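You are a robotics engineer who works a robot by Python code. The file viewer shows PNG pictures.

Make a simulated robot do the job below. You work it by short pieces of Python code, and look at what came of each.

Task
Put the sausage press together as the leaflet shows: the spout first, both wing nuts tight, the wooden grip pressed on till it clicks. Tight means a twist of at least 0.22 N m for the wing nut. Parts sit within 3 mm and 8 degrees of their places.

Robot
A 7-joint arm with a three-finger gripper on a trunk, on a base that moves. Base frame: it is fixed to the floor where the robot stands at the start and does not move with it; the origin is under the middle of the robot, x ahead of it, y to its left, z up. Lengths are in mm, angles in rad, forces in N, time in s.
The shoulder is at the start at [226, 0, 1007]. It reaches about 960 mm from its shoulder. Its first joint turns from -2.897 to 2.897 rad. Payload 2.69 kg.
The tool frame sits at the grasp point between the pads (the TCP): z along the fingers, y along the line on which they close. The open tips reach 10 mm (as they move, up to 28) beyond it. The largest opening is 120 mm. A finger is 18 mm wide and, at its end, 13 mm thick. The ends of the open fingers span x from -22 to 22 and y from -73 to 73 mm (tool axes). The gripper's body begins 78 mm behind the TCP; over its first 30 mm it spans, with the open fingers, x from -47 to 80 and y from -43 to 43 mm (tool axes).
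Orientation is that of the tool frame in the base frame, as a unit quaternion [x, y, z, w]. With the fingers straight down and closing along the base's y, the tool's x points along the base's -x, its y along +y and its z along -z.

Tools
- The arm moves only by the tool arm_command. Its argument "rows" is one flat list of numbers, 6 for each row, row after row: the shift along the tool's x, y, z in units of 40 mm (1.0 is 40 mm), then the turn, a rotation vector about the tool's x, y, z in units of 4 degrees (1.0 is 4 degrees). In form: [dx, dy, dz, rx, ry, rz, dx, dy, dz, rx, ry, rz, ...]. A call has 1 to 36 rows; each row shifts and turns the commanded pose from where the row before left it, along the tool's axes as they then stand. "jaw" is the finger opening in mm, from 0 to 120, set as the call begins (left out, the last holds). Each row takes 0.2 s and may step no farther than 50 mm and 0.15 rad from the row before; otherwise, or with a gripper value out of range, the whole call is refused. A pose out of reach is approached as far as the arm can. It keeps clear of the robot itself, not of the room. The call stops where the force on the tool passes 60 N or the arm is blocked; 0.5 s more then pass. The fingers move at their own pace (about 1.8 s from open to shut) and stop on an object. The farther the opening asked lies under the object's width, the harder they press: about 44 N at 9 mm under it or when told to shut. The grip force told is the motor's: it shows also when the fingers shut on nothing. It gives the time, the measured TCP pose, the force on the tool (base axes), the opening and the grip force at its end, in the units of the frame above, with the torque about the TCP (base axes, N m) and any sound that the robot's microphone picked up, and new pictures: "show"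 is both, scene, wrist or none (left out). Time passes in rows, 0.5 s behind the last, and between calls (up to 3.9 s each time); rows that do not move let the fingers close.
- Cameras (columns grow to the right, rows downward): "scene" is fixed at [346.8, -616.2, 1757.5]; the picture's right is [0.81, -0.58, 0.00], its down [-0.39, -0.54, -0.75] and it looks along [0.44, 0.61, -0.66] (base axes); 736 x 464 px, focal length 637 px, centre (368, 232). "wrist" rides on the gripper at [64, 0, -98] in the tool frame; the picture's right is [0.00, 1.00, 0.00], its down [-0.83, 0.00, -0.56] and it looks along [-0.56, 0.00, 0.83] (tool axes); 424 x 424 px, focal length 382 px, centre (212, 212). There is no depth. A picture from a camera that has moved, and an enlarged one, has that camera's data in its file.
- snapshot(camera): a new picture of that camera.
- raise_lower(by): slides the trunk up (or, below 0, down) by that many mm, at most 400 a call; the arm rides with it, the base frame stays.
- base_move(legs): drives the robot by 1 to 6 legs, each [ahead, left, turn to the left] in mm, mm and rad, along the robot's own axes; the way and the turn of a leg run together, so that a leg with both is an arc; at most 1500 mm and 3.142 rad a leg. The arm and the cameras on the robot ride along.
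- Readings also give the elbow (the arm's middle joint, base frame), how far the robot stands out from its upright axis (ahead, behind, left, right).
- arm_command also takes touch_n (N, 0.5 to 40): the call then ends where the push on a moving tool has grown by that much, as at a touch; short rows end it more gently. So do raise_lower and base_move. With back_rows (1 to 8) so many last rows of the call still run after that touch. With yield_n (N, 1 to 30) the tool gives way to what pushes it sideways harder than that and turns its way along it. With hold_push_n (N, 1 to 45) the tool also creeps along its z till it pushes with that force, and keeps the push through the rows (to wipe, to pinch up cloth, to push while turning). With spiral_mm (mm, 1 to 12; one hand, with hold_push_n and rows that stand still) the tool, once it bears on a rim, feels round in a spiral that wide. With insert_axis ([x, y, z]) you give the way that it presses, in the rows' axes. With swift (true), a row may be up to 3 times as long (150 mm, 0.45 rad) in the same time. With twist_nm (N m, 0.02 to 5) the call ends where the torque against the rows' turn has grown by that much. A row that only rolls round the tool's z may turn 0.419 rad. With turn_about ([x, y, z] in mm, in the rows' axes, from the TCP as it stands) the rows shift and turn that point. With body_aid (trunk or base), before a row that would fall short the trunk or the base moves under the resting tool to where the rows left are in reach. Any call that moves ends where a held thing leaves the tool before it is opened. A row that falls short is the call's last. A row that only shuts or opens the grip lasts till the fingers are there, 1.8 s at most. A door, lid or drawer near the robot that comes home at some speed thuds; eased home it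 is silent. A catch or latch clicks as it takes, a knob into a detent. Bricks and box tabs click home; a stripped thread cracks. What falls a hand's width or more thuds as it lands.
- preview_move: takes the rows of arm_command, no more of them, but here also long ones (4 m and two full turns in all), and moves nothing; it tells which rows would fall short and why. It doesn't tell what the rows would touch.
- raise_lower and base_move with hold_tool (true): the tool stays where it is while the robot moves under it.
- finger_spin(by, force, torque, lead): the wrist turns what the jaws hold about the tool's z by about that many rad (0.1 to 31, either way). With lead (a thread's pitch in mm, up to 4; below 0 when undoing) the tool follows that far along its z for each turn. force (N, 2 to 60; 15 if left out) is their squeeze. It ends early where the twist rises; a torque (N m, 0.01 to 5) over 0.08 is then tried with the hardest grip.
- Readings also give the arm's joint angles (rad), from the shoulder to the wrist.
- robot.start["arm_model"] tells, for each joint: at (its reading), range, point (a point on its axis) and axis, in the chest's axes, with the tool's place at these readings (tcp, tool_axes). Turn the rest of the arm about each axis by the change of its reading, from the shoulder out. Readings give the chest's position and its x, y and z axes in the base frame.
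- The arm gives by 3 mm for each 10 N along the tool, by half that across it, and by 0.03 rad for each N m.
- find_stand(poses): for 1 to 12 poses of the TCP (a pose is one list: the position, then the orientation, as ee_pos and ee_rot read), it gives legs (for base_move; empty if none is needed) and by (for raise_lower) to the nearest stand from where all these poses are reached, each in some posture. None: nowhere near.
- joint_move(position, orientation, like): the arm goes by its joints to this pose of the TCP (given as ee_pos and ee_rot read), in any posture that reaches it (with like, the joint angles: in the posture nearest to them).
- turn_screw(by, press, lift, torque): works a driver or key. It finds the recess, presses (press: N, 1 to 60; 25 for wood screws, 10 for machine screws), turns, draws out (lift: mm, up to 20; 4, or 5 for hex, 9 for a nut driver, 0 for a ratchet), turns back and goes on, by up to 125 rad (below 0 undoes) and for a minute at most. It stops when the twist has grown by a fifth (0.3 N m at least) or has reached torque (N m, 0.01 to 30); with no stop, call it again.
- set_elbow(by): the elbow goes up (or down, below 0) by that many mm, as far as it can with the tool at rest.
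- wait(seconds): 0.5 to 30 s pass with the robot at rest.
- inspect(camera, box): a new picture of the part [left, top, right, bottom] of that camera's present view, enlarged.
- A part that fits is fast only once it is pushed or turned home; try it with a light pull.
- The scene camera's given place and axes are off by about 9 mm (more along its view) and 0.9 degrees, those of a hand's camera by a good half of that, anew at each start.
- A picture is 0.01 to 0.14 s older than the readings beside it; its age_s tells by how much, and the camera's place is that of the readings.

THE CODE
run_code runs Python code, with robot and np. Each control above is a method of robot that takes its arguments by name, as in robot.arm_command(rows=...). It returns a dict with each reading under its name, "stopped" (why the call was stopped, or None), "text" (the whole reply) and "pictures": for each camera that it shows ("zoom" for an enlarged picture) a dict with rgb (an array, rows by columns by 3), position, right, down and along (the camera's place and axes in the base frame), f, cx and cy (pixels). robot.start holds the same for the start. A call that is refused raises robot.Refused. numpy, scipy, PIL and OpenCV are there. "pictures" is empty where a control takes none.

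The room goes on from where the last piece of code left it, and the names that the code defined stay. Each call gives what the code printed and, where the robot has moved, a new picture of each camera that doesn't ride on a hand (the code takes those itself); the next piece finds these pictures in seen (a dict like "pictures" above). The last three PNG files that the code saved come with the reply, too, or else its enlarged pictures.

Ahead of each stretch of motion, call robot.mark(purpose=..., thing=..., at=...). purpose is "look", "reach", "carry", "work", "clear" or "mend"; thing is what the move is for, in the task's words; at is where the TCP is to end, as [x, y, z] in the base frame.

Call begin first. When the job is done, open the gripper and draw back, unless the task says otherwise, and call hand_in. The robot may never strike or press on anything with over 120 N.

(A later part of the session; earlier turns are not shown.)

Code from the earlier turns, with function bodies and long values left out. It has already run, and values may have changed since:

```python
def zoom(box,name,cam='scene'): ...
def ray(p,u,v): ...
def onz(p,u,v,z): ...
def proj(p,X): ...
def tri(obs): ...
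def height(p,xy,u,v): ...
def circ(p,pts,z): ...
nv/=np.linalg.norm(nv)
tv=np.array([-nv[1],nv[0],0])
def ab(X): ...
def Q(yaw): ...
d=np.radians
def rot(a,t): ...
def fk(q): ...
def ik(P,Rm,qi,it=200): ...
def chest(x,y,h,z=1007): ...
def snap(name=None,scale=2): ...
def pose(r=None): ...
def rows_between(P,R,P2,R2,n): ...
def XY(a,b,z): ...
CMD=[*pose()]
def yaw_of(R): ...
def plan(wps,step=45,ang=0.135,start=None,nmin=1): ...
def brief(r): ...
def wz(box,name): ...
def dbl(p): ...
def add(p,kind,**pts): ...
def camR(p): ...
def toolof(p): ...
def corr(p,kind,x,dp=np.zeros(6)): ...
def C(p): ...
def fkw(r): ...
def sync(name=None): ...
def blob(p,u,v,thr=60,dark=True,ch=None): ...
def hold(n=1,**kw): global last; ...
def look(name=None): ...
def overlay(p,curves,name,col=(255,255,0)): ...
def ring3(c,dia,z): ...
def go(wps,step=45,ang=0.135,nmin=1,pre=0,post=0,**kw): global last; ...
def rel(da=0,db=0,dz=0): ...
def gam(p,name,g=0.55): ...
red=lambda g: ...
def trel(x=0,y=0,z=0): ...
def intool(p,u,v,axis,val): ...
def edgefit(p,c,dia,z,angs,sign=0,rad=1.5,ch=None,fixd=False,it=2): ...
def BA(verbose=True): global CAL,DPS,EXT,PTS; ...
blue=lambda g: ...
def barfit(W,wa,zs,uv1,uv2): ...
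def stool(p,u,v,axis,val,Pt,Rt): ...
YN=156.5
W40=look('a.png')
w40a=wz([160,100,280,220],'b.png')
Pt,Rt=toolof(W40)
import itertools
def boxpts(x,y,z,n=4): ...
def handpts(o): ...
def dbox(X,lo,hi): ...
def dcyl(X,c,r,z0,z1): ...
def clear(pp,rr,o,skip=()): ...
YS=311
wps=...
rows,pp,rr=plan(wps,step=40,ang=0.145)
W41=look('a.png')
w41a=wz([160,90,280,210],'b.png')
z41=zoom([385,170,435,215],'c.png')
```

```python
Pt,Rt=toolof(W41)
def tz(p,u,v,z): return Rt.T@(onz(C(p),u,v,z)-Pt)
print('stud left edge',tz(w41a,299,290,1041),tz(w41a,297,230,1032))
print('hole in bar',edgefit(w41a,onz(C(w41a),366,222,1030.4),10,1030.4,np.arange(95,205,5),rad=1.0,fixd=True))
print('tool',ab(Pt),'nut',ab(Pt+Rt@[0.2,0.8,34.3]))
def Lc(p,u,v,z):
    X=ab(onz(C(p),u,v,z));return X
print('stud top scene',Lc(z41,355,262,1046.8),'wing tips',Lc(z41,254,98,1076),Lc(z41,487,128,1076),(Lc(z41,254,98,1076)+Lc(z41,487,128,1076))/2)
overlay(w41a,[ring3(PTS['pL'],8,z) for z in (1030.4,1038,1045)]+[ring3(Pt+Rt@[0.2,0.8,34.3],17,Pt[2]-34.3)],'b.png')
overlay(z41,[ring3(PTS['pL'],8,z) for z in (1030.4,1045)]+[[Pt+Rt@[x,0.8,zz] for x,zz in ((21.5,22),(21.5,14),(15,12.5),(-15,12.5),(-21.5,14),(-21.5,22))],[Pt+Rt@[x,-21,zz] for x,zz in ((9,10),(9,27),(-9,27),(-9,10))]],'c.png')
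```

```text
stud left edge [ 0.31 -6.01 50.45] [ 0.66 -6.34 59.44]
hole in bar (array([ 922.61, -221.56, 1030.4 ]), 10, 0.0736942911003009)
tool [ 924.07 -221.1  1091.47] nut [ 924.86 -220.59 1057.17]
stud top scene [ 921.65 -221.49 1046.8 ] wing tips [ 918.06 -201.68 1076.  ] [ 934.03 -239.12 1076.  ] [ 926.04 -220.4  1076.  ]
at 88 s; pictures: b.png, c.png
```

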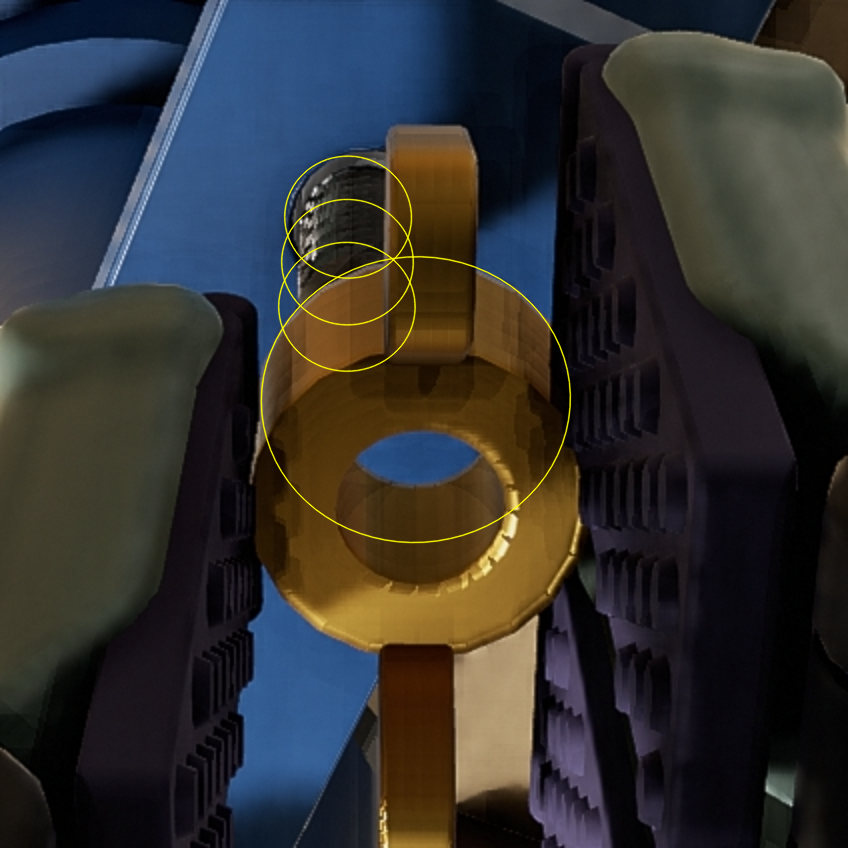

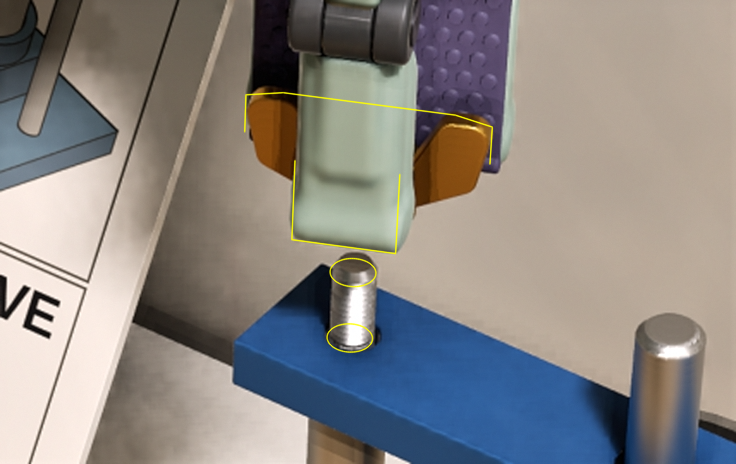

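```python
r=go([(XY(919.7,-221.9,1086),None),(XY(919.7,-221.9,1070),None)],step=1.6,touch_n=3)
W42=look('a.png')
w42a=wz([160,90,280,210],'b.png');gam(w42a,'b.png',0.6)
z42=zoom([385,170,435,215],'c.png')
```

```text
t 90.1 pos [ 943.4   76.8 1082.4] ab [ 919.77 -223.43] yaw -49.18 lean [0.1  0.21] F [-0.2, 0.6, 0.0] T [0.01, 0.01, 0.0] open 16.0 grip 32.9 stop stopped in row 10: the force on the tool changed by as much as was asked; the commanded pose now lies on the row's line, as far along as the tool got
   q [-0.967, 2.1, 1.267, 1.695, 1.0, 1.765, -2.831] elbow [ 669.97   25.64 1229.2 ] trunk [-614.0, -1.0]
    {"joints allow a turn about the tool's z of": [5.934, -0.175], 'stopped in row 10': "the force on the tool changed by as much as was asked; the commanded pose now lies on the row's line, as far along as the tool got"}
   cmd [ 919.7  -221.9  1081.56] fk [ 919.12 -222.62 1080.72]
   pic pose [ 920.54 -221.62 1081.64] yaw -49.10 lean ab [0.24 0.07] fk [ 919.12 -222.62 1080.72] cmd [ 919.7  -221.9  1081.56]
at 90 s; pictures: scene, a.png, b.png, c.png
```

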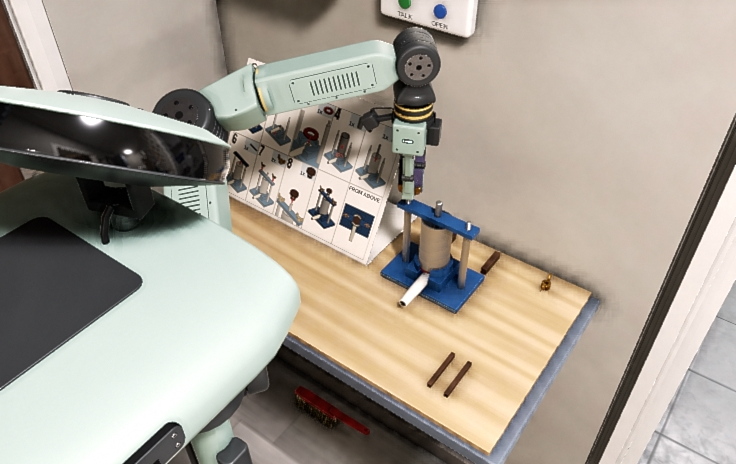

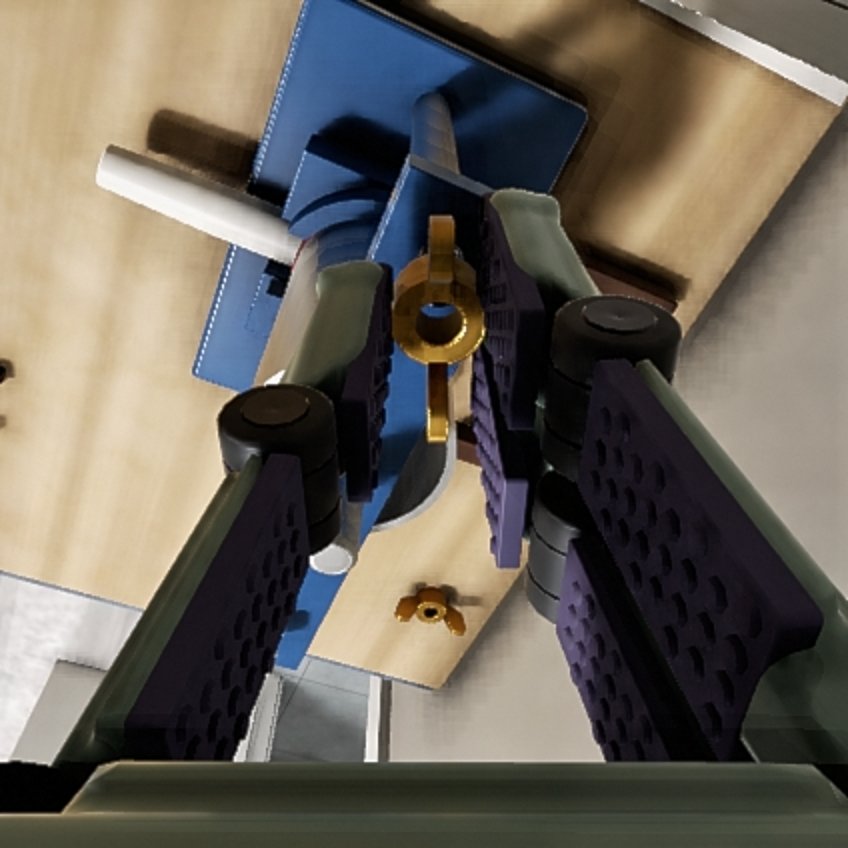

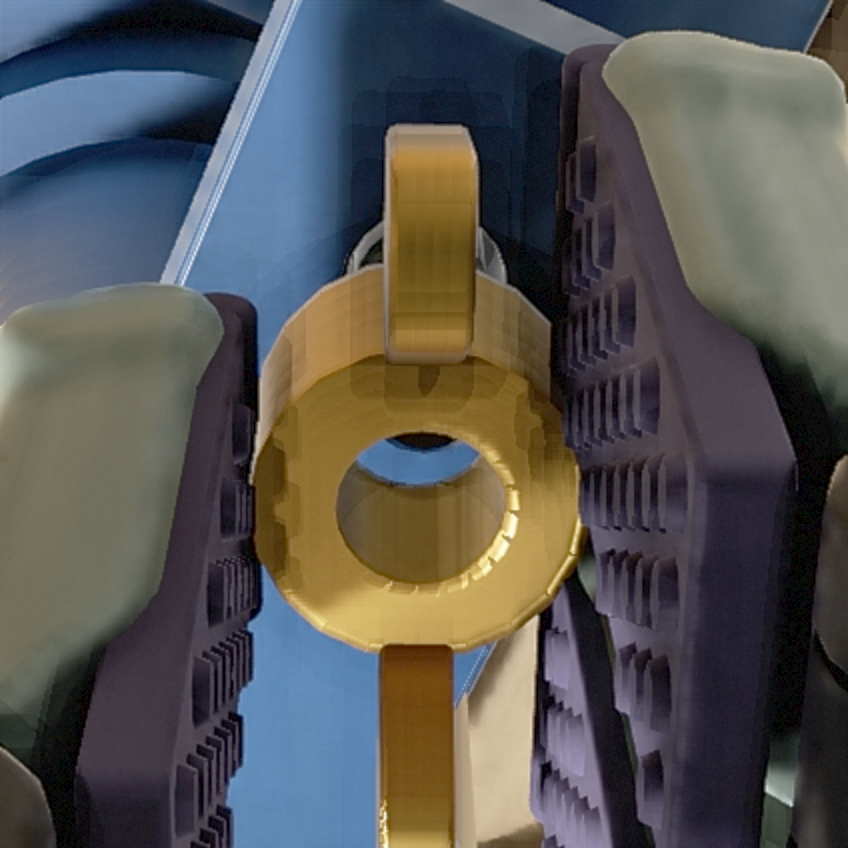

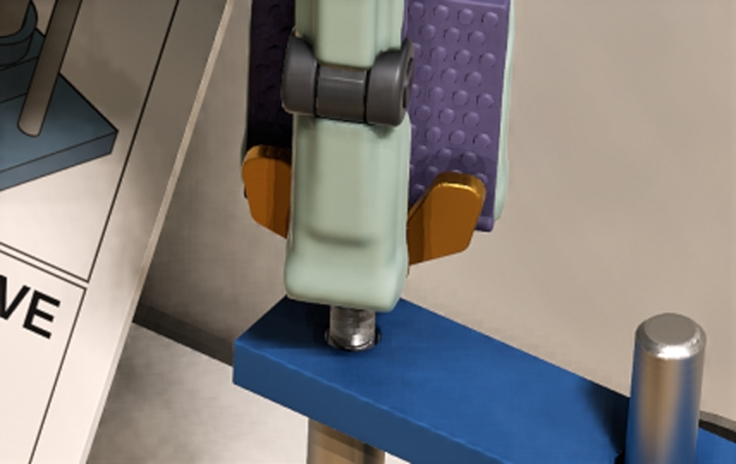

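```python
Pt,Rt=toolof(W42)
m=(Lc(z42,248,155,1067)+Lc(z42,482,186,1067))/2;print(m,0.587*m[0]-0.808*m[1]-719.97)
print('stud far edge',tz(w42a,422,449,1046.8),'nut hole far edge',tz(w42a,420,486,Pt[2]-33.7))
print('hole in bar',edgefit(w42a,onz(C(w42a),427,288,1030.4),10,1030.4,np.r_[np.arange(30,80,5),np.arange(150,200,5)],rad=1.0,fixd=True),'nut',ab(Pt+Rt@[0.2,0.8,34.3]))
```

```text
[ 921.93 -222.35 1067.  ] 0.8611654452959101
stud far edge [-2.75  1.19 34.84] nut hole far edge [-4.47  1.08 33.71]
hole in bar (array([ 922.25, -220.96, 1030.4 ]), 10, 0.05892787864057247) nut [ 921.35 -221.09 1047.34]
at 90 s; pictures: none, as the robot has not moved
```

```python
robot.mark(purpose='work',thing='wing nut',at=[float(x) for x in XY(920,-221.5,1066)])
CMD[0]=trel(0.7,0.3,0)
r=robot.arm_command(rows=[0.7/40,0.3/40,0,0,0,0]+[0.]*6*4,hold_push_n=6);last=r;brief(r);print(r['text'])
W43=look()
w43a=wz([160,90,280,210],'b.png');gam(w43a,'b.png',0.6)
z43=zoom([385,170,435,215],'c.png')
```

```text
t 91.5 pos [ 943.1   78.5 1070.4] ab [ 920.02 -221.73] yaw -49.18 lean [0.1  0.21] F [0.7, 1.2, -1.1] T [-0.02, 0.0, 0.03] open 16.0 grip 32.0 stop None
   q [-0.972, 2.089, 1.279, 1.717, 1.011, 1.747, -2.838] elbow [ 674.35   30.3  1225.3 ] trunk [-614.0, -1.0]
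    {'mean force': [0.18, 0.29, -0.44], "joints allow a turn about the tool's z of": [5.934, -0.175]}
clock: 91.5
ee_pos: [943.1, 78.5, 1070.4]
ee_rot: [0.416, 0.909, 0.002, 0.0]
wrist_force: [0.7, 1.2, -1.1]
mean force: [0.18, 0.29, -0.44]
torque: [-0.02, 0.0, 0.03]
opening: 16.0
grip_force: 32.0
joint angles: [-0.972, 2.089, 1.279, 1.717, 1.011, 1.747, -2.838]
elbow: [630.7, 240.6, 1225.3]
joints allow a turn about the tool's z of: [5.934, -0.175]
trunk travel left (down, up): [-614.0, -1.0]
robot x, y, heading: [296.2, -118.5, 0.317]
stands out: [727.0, 306.0, 310.0, 306.0]
chest position: [415.4, -80.4, 1036.7]
chest axes: [[0.9498, 0.313, -0.0001], [-0.313, 0.9498, 0.0], [0.0001, 0.0001, 1.0]]
   pic pose [ 920.11 -221.15 1073.09] yaw -48.88 lean ab [ 0.19 -0.01] fk [ 919.4  -221.87 1070.01] cmd [ 919.71 -221.14 1081.56]
at 92 s; pictures: scene, b.png, c.png
```

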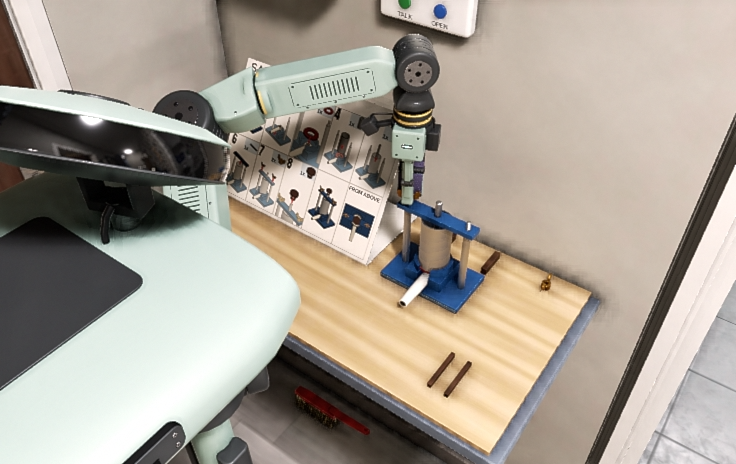

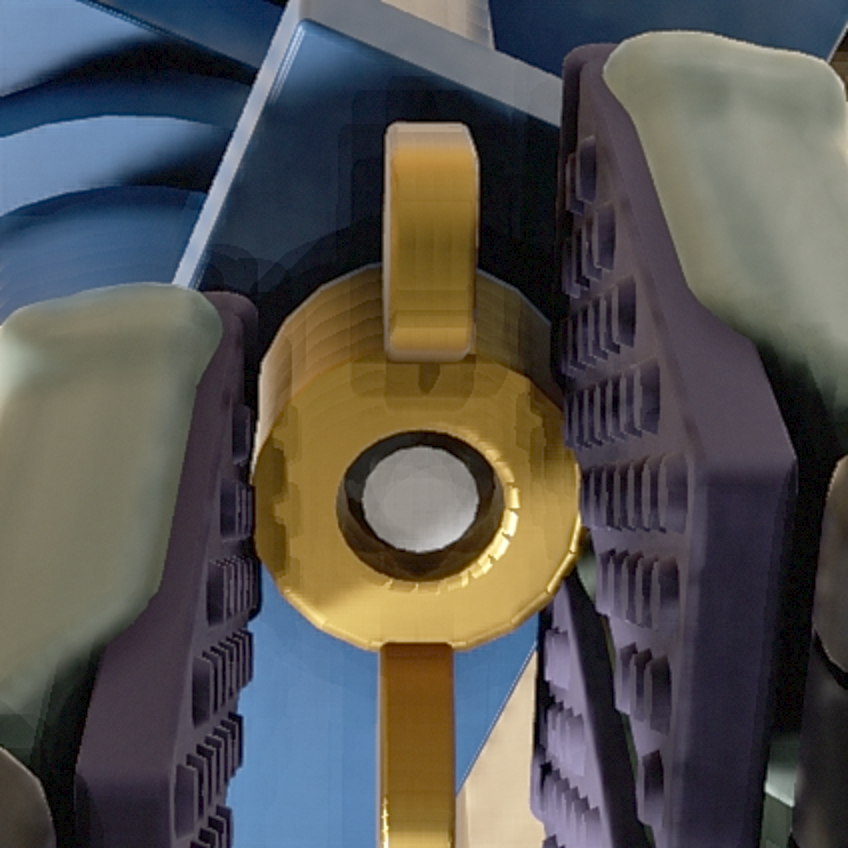

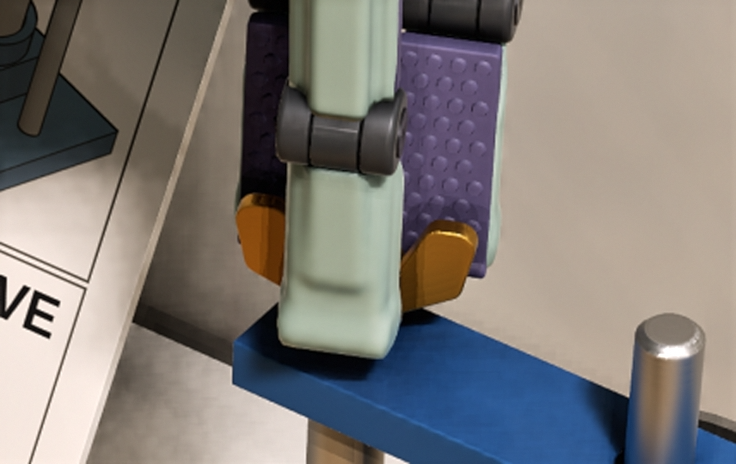

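```python
def roll(total,step,dz_per_rad=0.,pre=0,post=0,**kw):
    global last
    n=int(np.ceil(abs(total)/step-1e-6));a=total/n
    rows=[0.]*6*pre+[0,0,dz_per_rad*a/40,0,0,float(np.degrees(a)/4)]*n+[0.]*6*post
    q7=last['joint angles'][6]
    r=robot.arm_command(rows=rows,**kw);last=r;brief(r);print('   fk',ab(fkw(r)[0]),'dq7 %.3f'%(r['joint angles'][6]-q7))
    return r
r=roll(np.pi,0.2,pre=3,hold_push_n=6,twist_nm=0.12)
print(r['text'])
W44=look()
w44a=wz([160,90,280,210],'b.png');gam(w44a,'b.png',0.6)
z44=zoom([385,175,435,220],'c.png')
```

```text
t 95.8 pos [ 943.6   78.4 1069. ] ab [ 920.46 -221.98] yaw 130.97 lean [ 0.57 -0.13] F [4.7, 4.1, 6.8] T [0.15, -0.12, 0.04] open 16.0 grip 32.5 stop None
   q [-0.841, 1.791, 1.047, 1.719, 1.25, 2.028, 0.162] elbow [ 724.12   32.69 1131.3 ] trunk [-614.0, -1.0]
    {"joints allow a turn about the tool's z of": [2.793, -3.316]}
   fk [ 921.01 -220.92 1069.52] dq7 3.000
clock: 95.8
ee_pos: [943.6, 78.4, 1069.0]
ee_rot: [0.91, -0.415, 0.005, -0.001]
wrist_force: [4.7, 4.1, 6.8]
torque: [0.15, -0.12, 0.04]
opening: 16.0
grip_force: 32.5
joint angles: [-0.841, 1.791, 1.047, 1.719, 1.25, 2.028, 0.162]
elbow: [677.2, 258.5, 1131.3]
joints allow a turn about the tool's z of: [2.793, -3.316]
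trunk travel left (down, up): [-614.0, -1.0]
robot x, y, heading: [296.2, -118.6, 0.317]
stands out: [726.0, 306.0, 312.0, 306.0]
chest position: [415.2, -80.2, 1036.7]
chest axes: [[0.9498, 0.313, 0.0], [-0.313, 0.9498, -0.0003], [-0.0001, 0.0003, 1.0]]
   pic pose [ 921.11 -221.16 1070.43] yaw 131.10 lean ab [ 0.42 -0.29] fk [ 921.01 -220.92 1069.52] cmd [ 919.71 -221.14 1081.56]
at 96 s; pictures: scene, b.png, c.png
```

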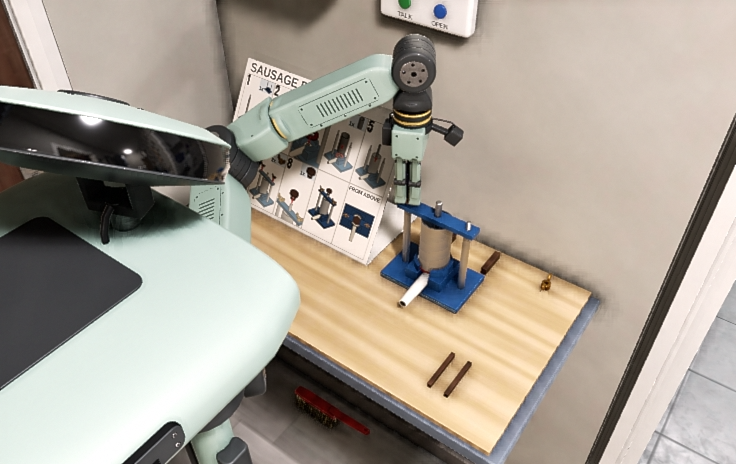

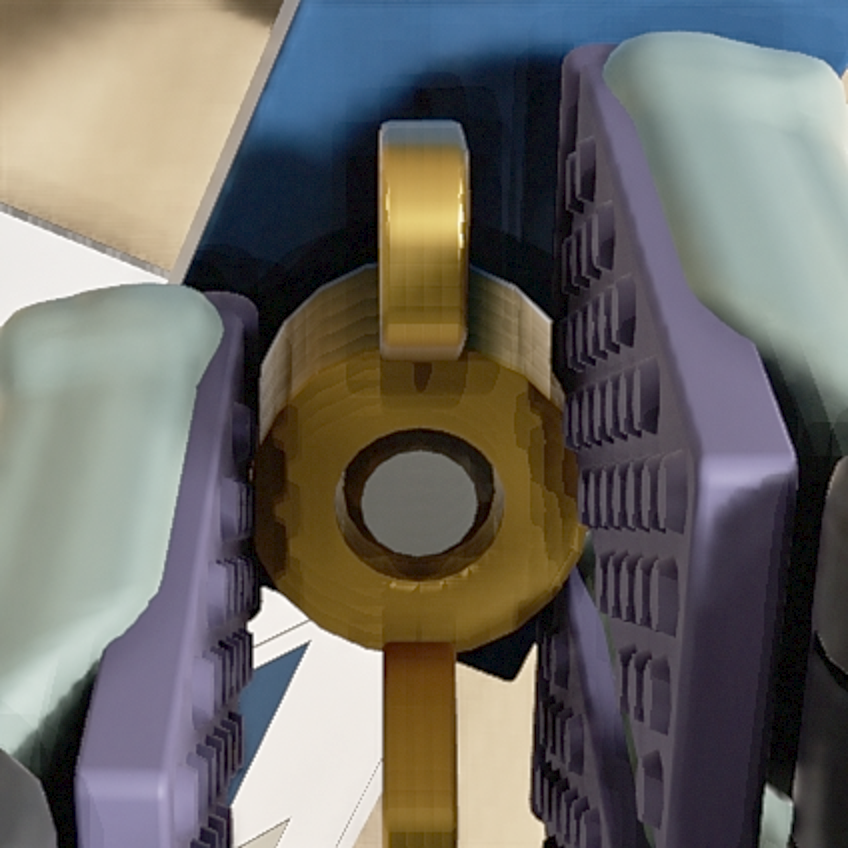

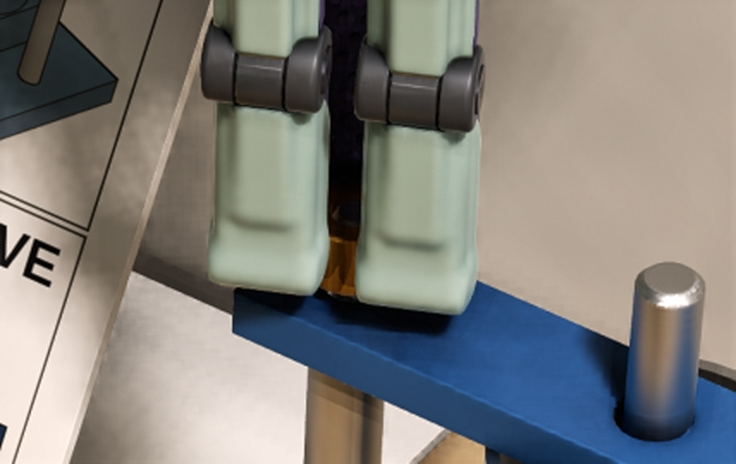

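```python
ECC=[0.1,0.7,0.]
def stroke(total,step=0.41,lead=0.2,shift=None,pre=0,post=0,ecc=True,**kw):
    global last
    n=int(np.ceil(abs(total)/step-1e-6));a=total/n
    rows=[0.]*6*pre
    if shift is not None:
        s=pose()[1].inv().apply(shift)/40;rows+=[float(s[0]),float(s[1]),float(s[2]),0,0,0]
    rows+=[0,0,lead*a/40,0,0,float(np.degrees(a)/4)]*n+[0.]*6*post
    q7=last['joint angles'][6]
    if ecc: kw['turn_about']=ECC
    r=robot.arm_command(rows=rows,**kw);last=r;brief(r);print('   fk',ab(fkw(r)[0]),'dq7 %.3f'%(r['joint angles'][6]-q7))
    return r
try:
    r=stroke(2.75,shift=XY(0.8,0.3,1.0),twist_nm=0.12)
except robot.Refused as e: print('refused',e)
W45=look()
w45a=wz([160,90,280,210],'b.png');gam(w45a,'b.png',0.6)
z45=zoom([385,175,435,220],'c.png')
```

```text
t 97.9 pos [ 942.5   78.2 1068.3] ab [ 919.36 -221.82] yaw -27.07 lean [-0.05 -0.22] F [-0.1, 0.2, 1.8] T [0.04, -0.02, 0.04] open 16.0 grip 32.5 stop None
   q [-0.876, 1.857, 1.108, 1.717, 1.187, 1.96, 2.944] elbow [ 710.42   35.85 1153.4 ] trunk [-614.0, -1.0]
    {"joints allow a turn about the tool's z of": [0.0, -6.109]}
   fk [ 919.22 -221.37 1067.5 ] dq7 2.782
   pic pose [ 920.13 -220.94 1068.37] yaw -26.72 lean ab [-0.14 -0.22] fk [ 919.22 -221.37 1067.5 ] cmd [ 919.71 -221.14 1081.56]
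at 98 s; pictures: scene, b.png, c.png
```

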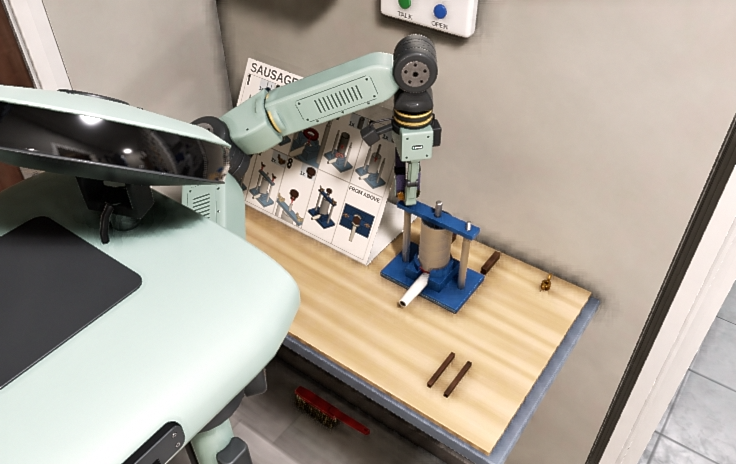

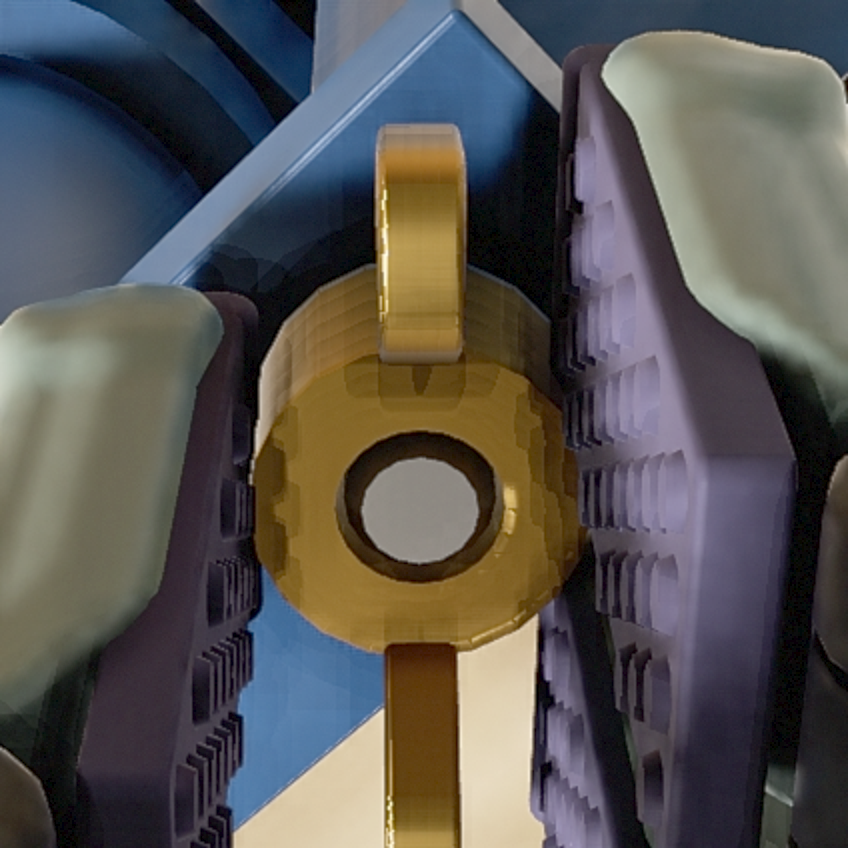

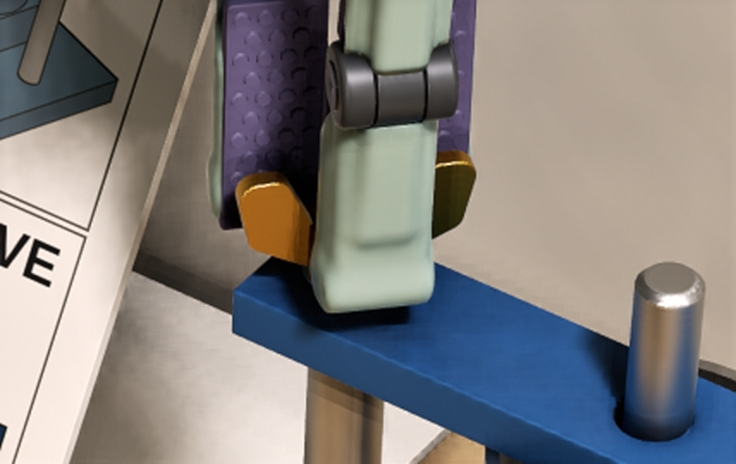

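```python
r=stroke(-5.88,lead=0,pre=3,jaw=51)
W46=look('a.png')
w46a=wz([160,90,280,210],'b.png');gam(w46a,'b.png',0.6)
z46=zoom([385,175,435,220],'c.png')
```

```text
t 102.6 pos [ 942.7   78.  1066.1] ab [ 919.48 -222.07] yaw -49.80 lean [ 0.16 -0.2 ] F [-0.8, 0.0, 0.8] T [-0.03, 0.03, -0.01] open 51.3 grip 0.1 stop None
   q [-0.986, 2.11, 1.3, 1.726, 0.988, 1.714, -2.812] elbow [ 665.09   29.36 1230.8 ] trunk [-614.0, -1.0]
    {"joints allow a turn about the tool's z of": [5.934, -0.175]}
   fk [ 919.5  -221.41 1066.19] dq7 -5.756
   pic pose [ 919.4  -221.2  1066.88] yaw -49.59 lean ab [ 0.12 -0.32] fk [ 919.5  -221.41 1066.19] cmd [ 919.71 -221.14 1081.56]
at 103 s; pictures: scene, a.png, b.png, c.png
```

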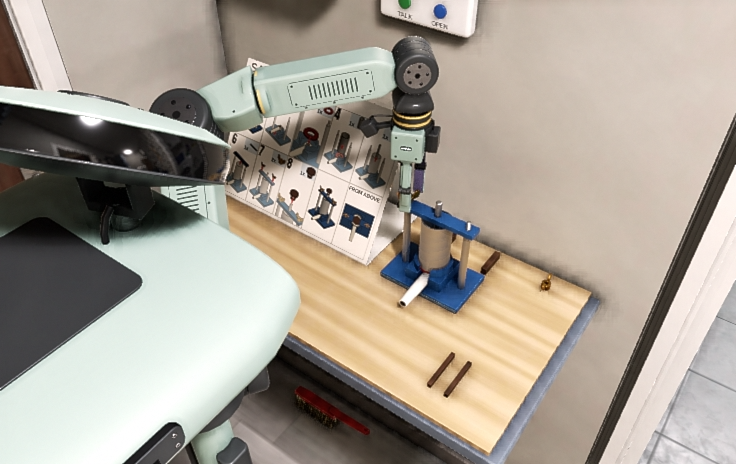

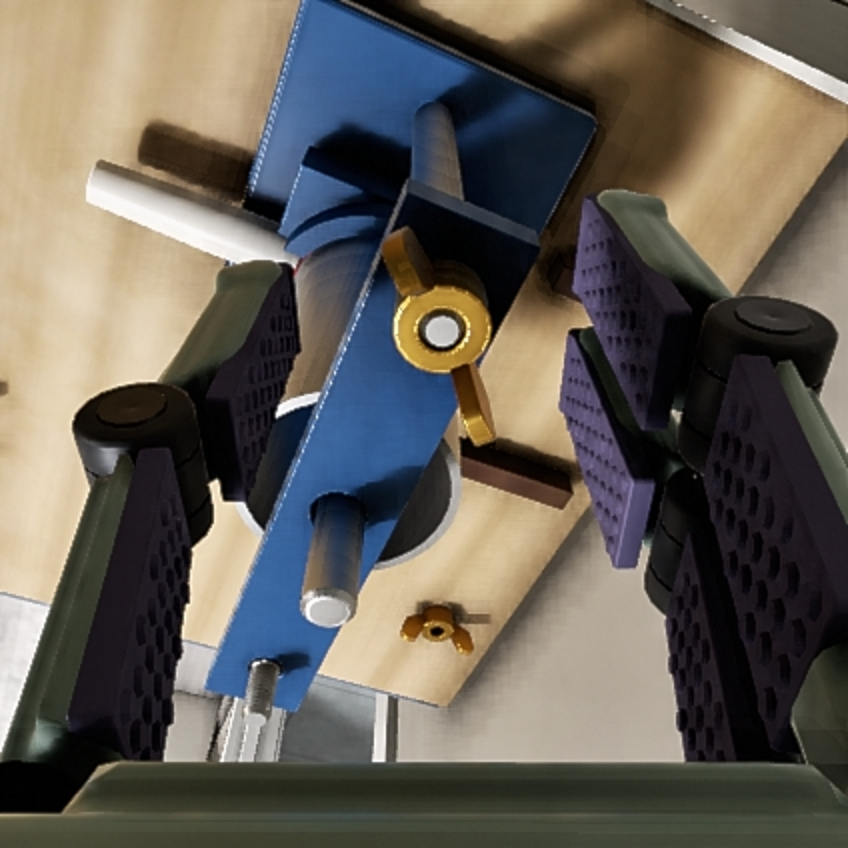

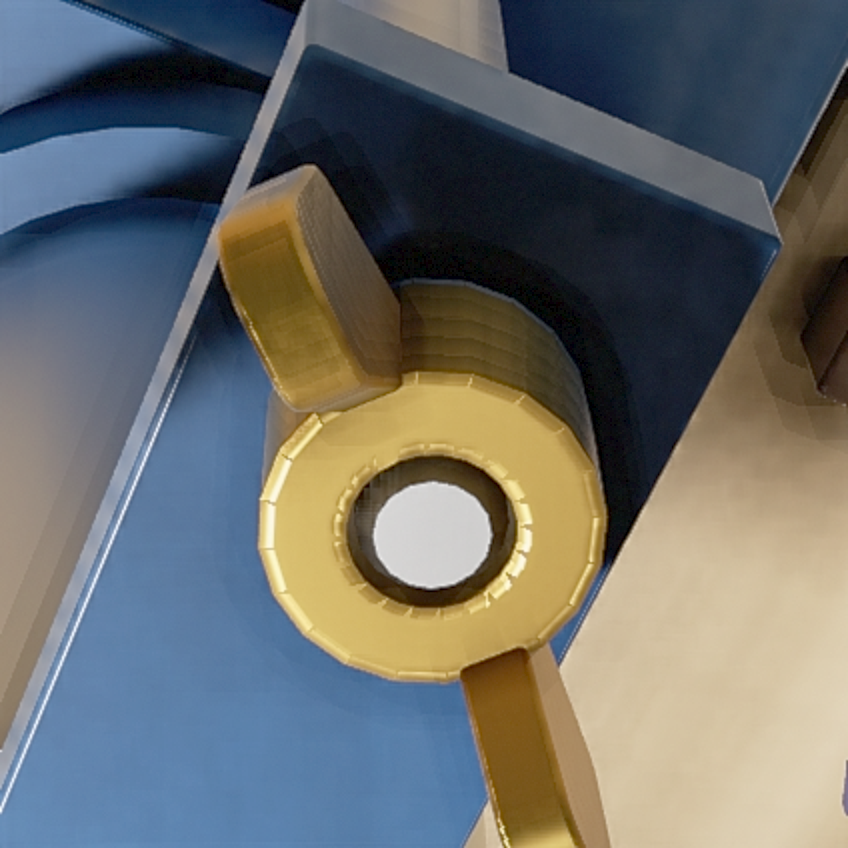

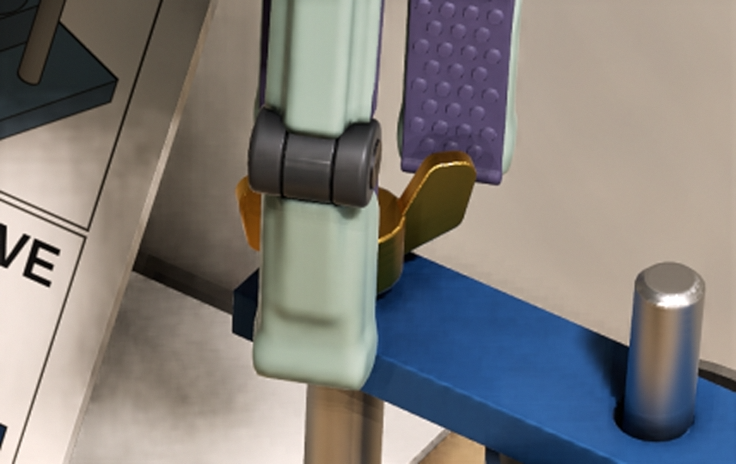

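```python
def nutgap(wa):
    # stud tip centre and nut top hole in the tool frame
    pass
r=stroke(5.88,shift=pose()[1].apply([0,0.5,-0.9]),pre=3,jaw=8,twist_nm=0.12)
W47=look()
w47a=wz([160,90,280,210],'b.png');gam(w47a,'b.png',0.6)
z47=zoom([385,175,435,220],'c.png')
```

```text
t 107.8 pos [ 943.2   79.3 1066. ] ab [ 920.37 -221.  ] yaw -26.71 lean [-0.03 -0.11] F [-0.7, -0.9, 0.6] T [-0.02, 0.01, 0.04] open 16.4 grip 34.1 stop None
   q [-0.885, 1.869, 1.127, 1.724, 1.18, 1.939, 2.946] elbow [ 710.8    36.04 1157.7 ] trunk [-614.0, -1.0]
    {"joints allow a turn about the tool's z of": [0.0, -6.109]}
   fk [ 920.9  -222.02 1065.39] dq7 5.758
   pic pose [ 919.83 -221.11 1065.18] yaw -26.34 lean ab [-0.1  -0.07] fk [ 920.9  -222.02 1065.39] cmd [ 919.71 -221.14 1081.56]
at 108 s; pictures: scene, b.png, c.png
```

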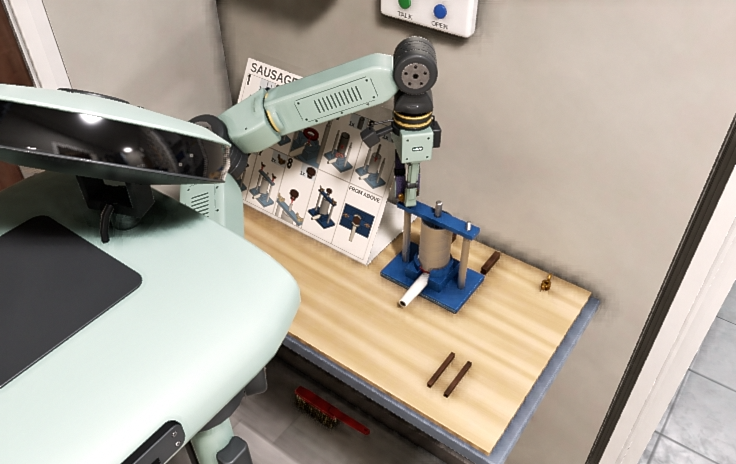

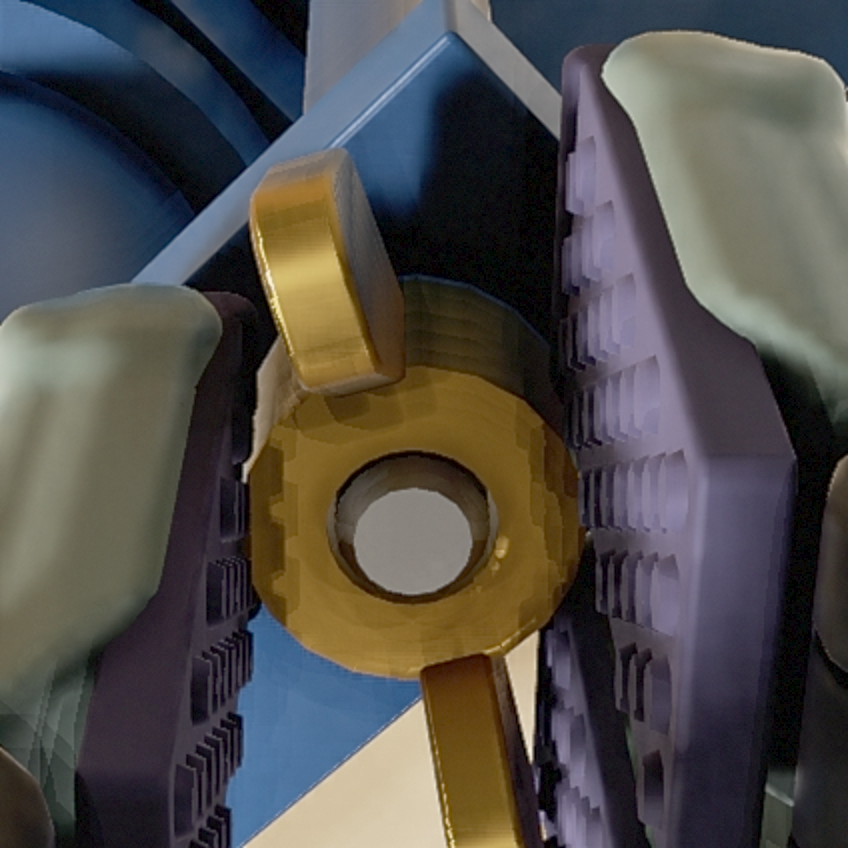

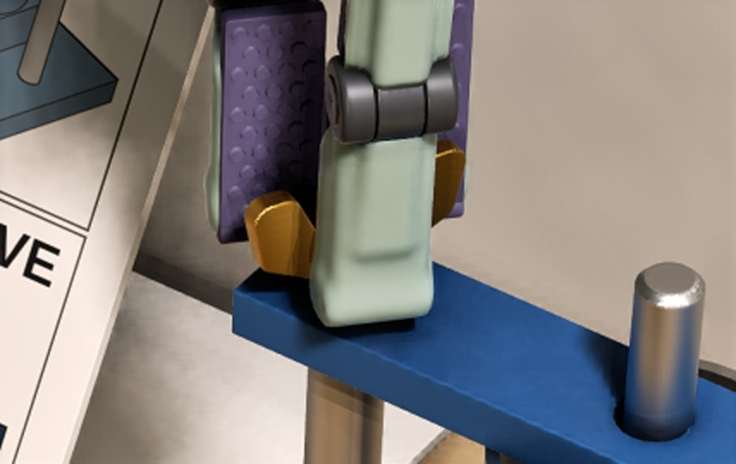

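```python
r=stroke(-6.0,lead=0.25,pre=3,jaw=51)
W48=look('a.png')
r=stroke(6.0,pre=4,jaw=8,twist_nm=0.12)
W49=look()
w49a=wz([160,90,280,210],'b.png');gam(w49a,'b.png',0.6)
z49=zoom([385,175,435,220],'c.png')
```

```text
t 112.7 pos [ 942.3   79.  1068.1] ab [ 919.42 -221.  ] yaw -42.92 lean [ 0.11 -0.04] F [-0.1, 0.1, 0.1] T [0.03, -0.03, -0.01] open 51.3 grip 0.1 stop None
   q [-0.979, 2.091, 1.285, 1.723, 1.005, 1.737, -2.944] elbow [ 667.84   29.09 1225.7 ] trunk [-614.0, -1.0]
    {"joints allow a turn about the tool's z of": [5.934, 0.0]}
   fk [ 920.14 -221.24 1066.01] dq7 -5.890
   pic pose [ 920.21 -221.07 1068.01] yaw -42.73 lean ab [ 0.11 -0.15] fk [ 920.14 -221.24 1066.01] cmd [ 919.71 -221.14 1081.56]
t 117.8 pos [ 943.6   78.3 1065.7] ab [ 920.43 -222.07] yaw -26.93 lean [ 0.   -0.47] F [2.8, -1.8, -0.8] T [-0.02, -0.02, 0.01] open 16.2 grip 36.5 stop None
   q [-0.899, 1.888, 1.136, 1.723, 1.162, 1.92, 2.958] elbow [ 708.05   36.32 1164.7 ] trunk [-614.0, -1.0]
    {"joints allow a turn about the tool's z of": [0.0, -6.109]}
   fk [ 919.66 -221.92 1067.16] dq7 5.902
   pic pose [ 920.43 -221.66 1066.91] yaw -26.51 lean ab [-0.01 -0.39] fk [ 919.66 -221.92 1067.16] cmd [ 919.71 -221.14 1081.56]
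at 118 s; pictures: scene, a.png, b.png, c.png
```

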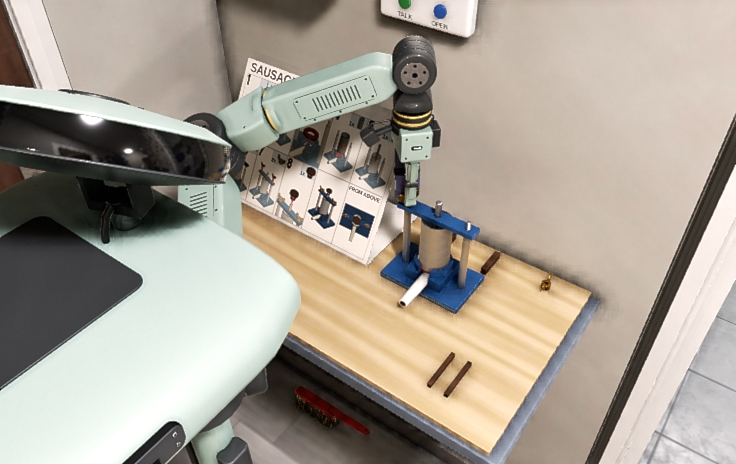

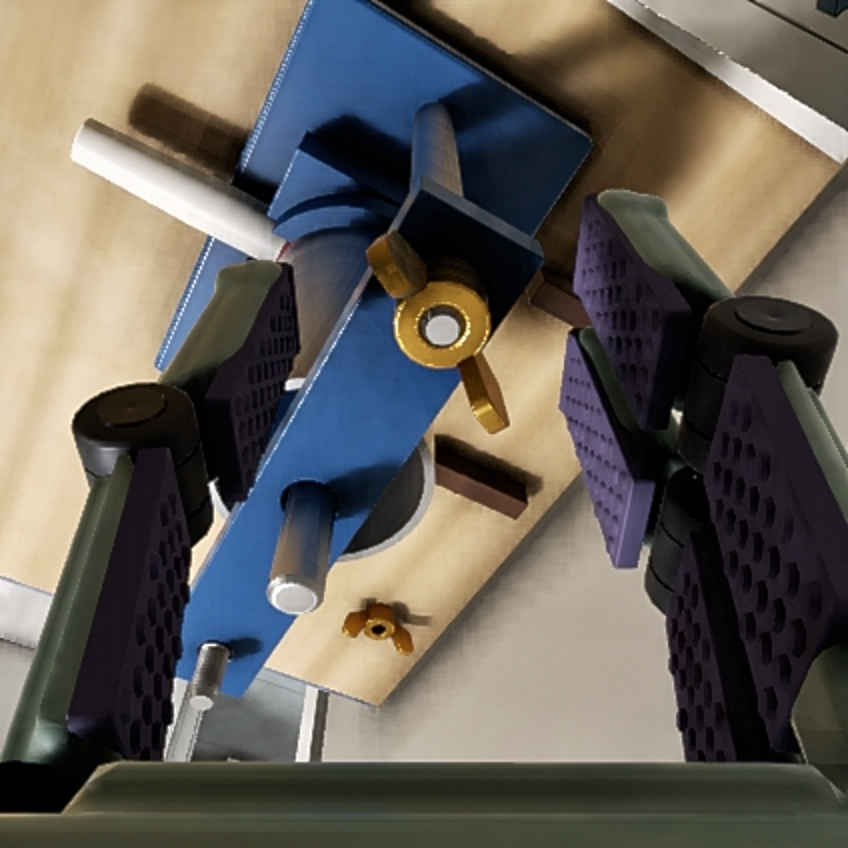

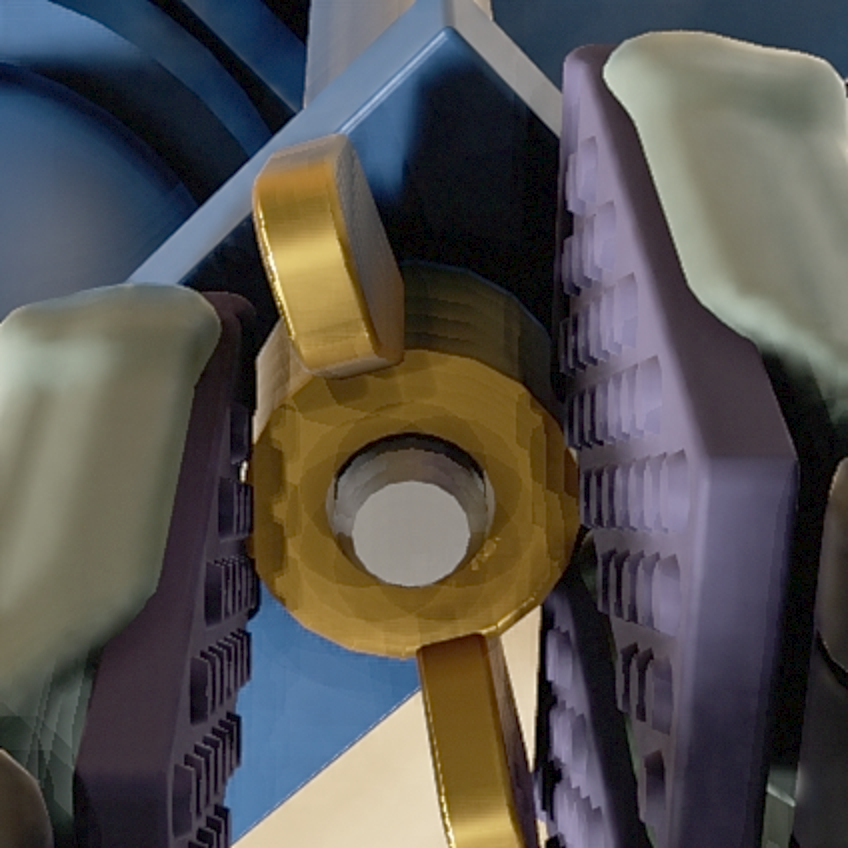

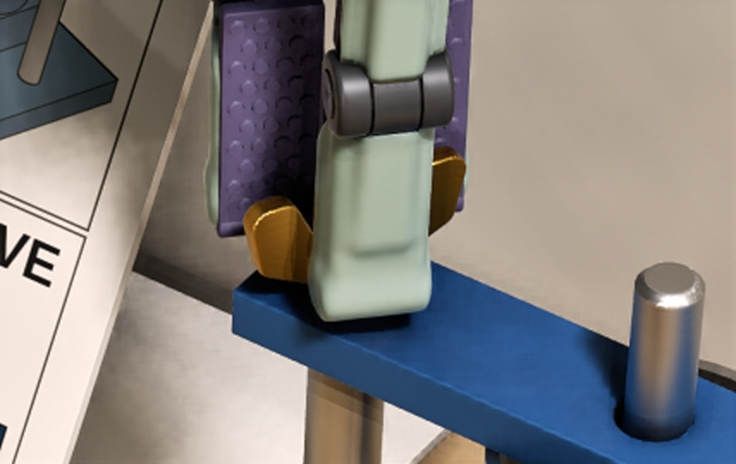

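```python
r=stroke(-6.0,lead=0,pre=3,jaw=51)
W50=look()
w50a=wz([160,90,280,210],'b.png');gam(w50a,'b.png',0.5)
z50=zoom([393,188,423,216],'c.png');gam(z50,'c.png',0.7)
Pt,Rt=toolof(W50)
```

```text
t 123.0 pos [ 943.    79.3 1065.7] ab [ 920.18 -220.94] yaw -43.07 lean [ 0.28 -0.23] F [-0.8, 0.3, -0.4] T [-0.03, 0.0, 0.03] open 50.8 grip 0.1 stop None
   q [-0.983, 2.101, 1.299, 1.726, 0.997, 1.717, -2.936] elbow [ 669.47   24.12 1227.2 ] trunk [-614.0, -1.0]
    {"joints allow a turn about the tool's z of": [5.934, 0.0]}
   fk [ 919.86 -222.48 1065.78] dq7 -5.894
   pic pose [ 920.7  -222.28 1066.72] yaw -42.74 lean ab [ 0.11 -0.26] fk [ 919.86 -222.48 1065.78] cmd [ 919.71 -221.14 1081.56]
at 123 s; pictures: scene, b.png, c.png
```

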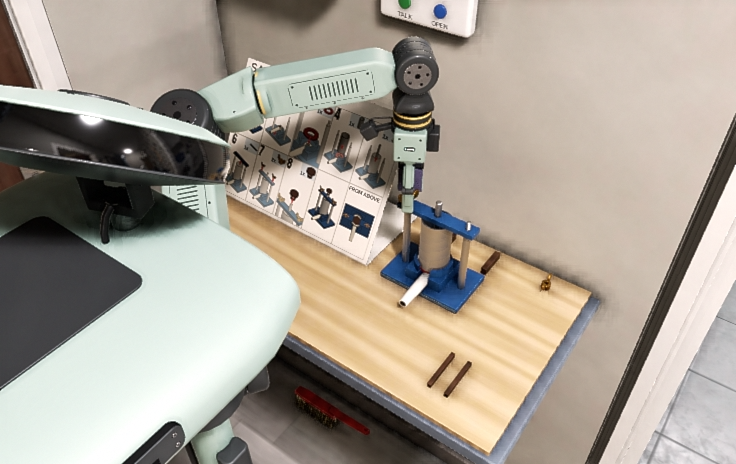

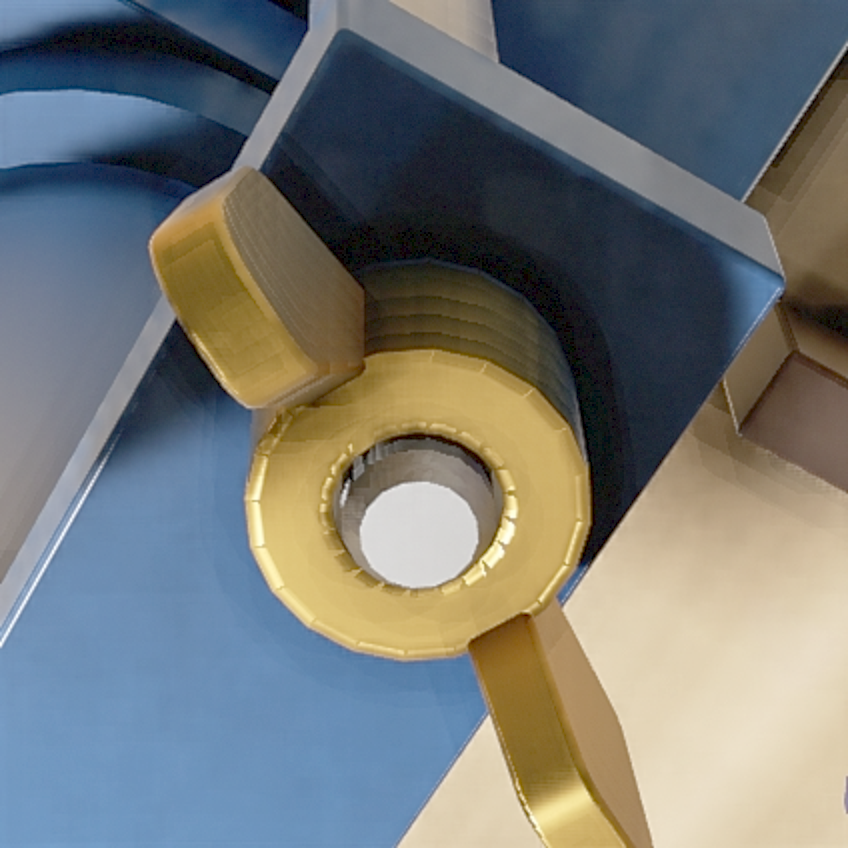

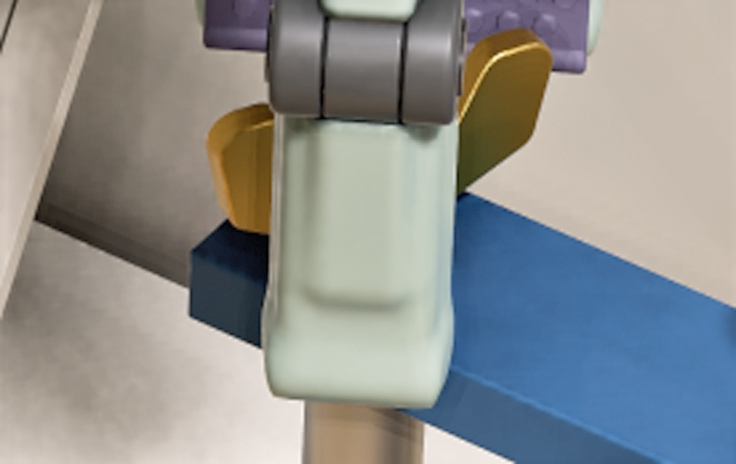

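```python
r=stroke(6.0,step=0.19,lead=0.15,pre=4,jaw=7,twist_nm=0.1)
print(r['text'])
W51=look()
w51a=wz([160,90,280,210],'b.png');gam(w51a,'b.png',0.6)
z51=zoom([385,175,435,220],'c.png')
```

```text
t 131.7 pos [ 943.1   77.9 1062.9] ab [ 919.83 -222.3 ] yaw -26.71 lean [-0.03 -0.11] F [5.1, 0.8, -1.3] T [-0.01, 0.01, 0.05] open 16.0 grip 39.3 stop None
   q [-0.88, 1.852, 1.115, 1.73, 1.194, 1.953, 2.939] elbow [ 710.32   39.05 1151.4 ] trunk [-614.0, -1.0]
    {"joints allow a turn about the tool's z of": [0.0, -6.109]}
   fk [ 920.02 -222.5  1063.6 ] dq7 5.875
clock: 131.7
ee_pos: [943.1, 77.9, 1062.9]
ee_rot: [0.231, 0.973, -0.001, 0.0]
wrist_force: [5.1, 0.8, -1.3]
torque: [-0.01, 0.01, 0.05]
opening: 16.0
grip_force: 39.3
joint angles: [-0.88, 1.852, 1.115, 1.73, 1.194, 1.953, 2.939]
elbow: [662.1, 260.2, 1151.4]
joints allow a turn about the tool's z of: [0.0, -6.109]
trunk travel left (down, up): [-614.0, -1.0]
robot x, y, heading: [296.2, -118.5, 0.317]
stands out: [728.0, 306.0, 313.0, 306.0]
chest position: [416.3, -81.0, 1038.1]
chest axes: [[0.9498, 0.313, -0.0008], [-0.313, 0.9498, 0.0001], [0.0008, 0.0001, 1.0]]
   pic pose [ 920.79 -221.98 1062.95] yaw -26.55 lean ab [ 0.05 -0.14] fk [ 920.02 -222.5  1063.6 ] cmd [ 919.71 -221.14 1081.56]
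at 132 s; pictures: scene, b.png, c.png
```

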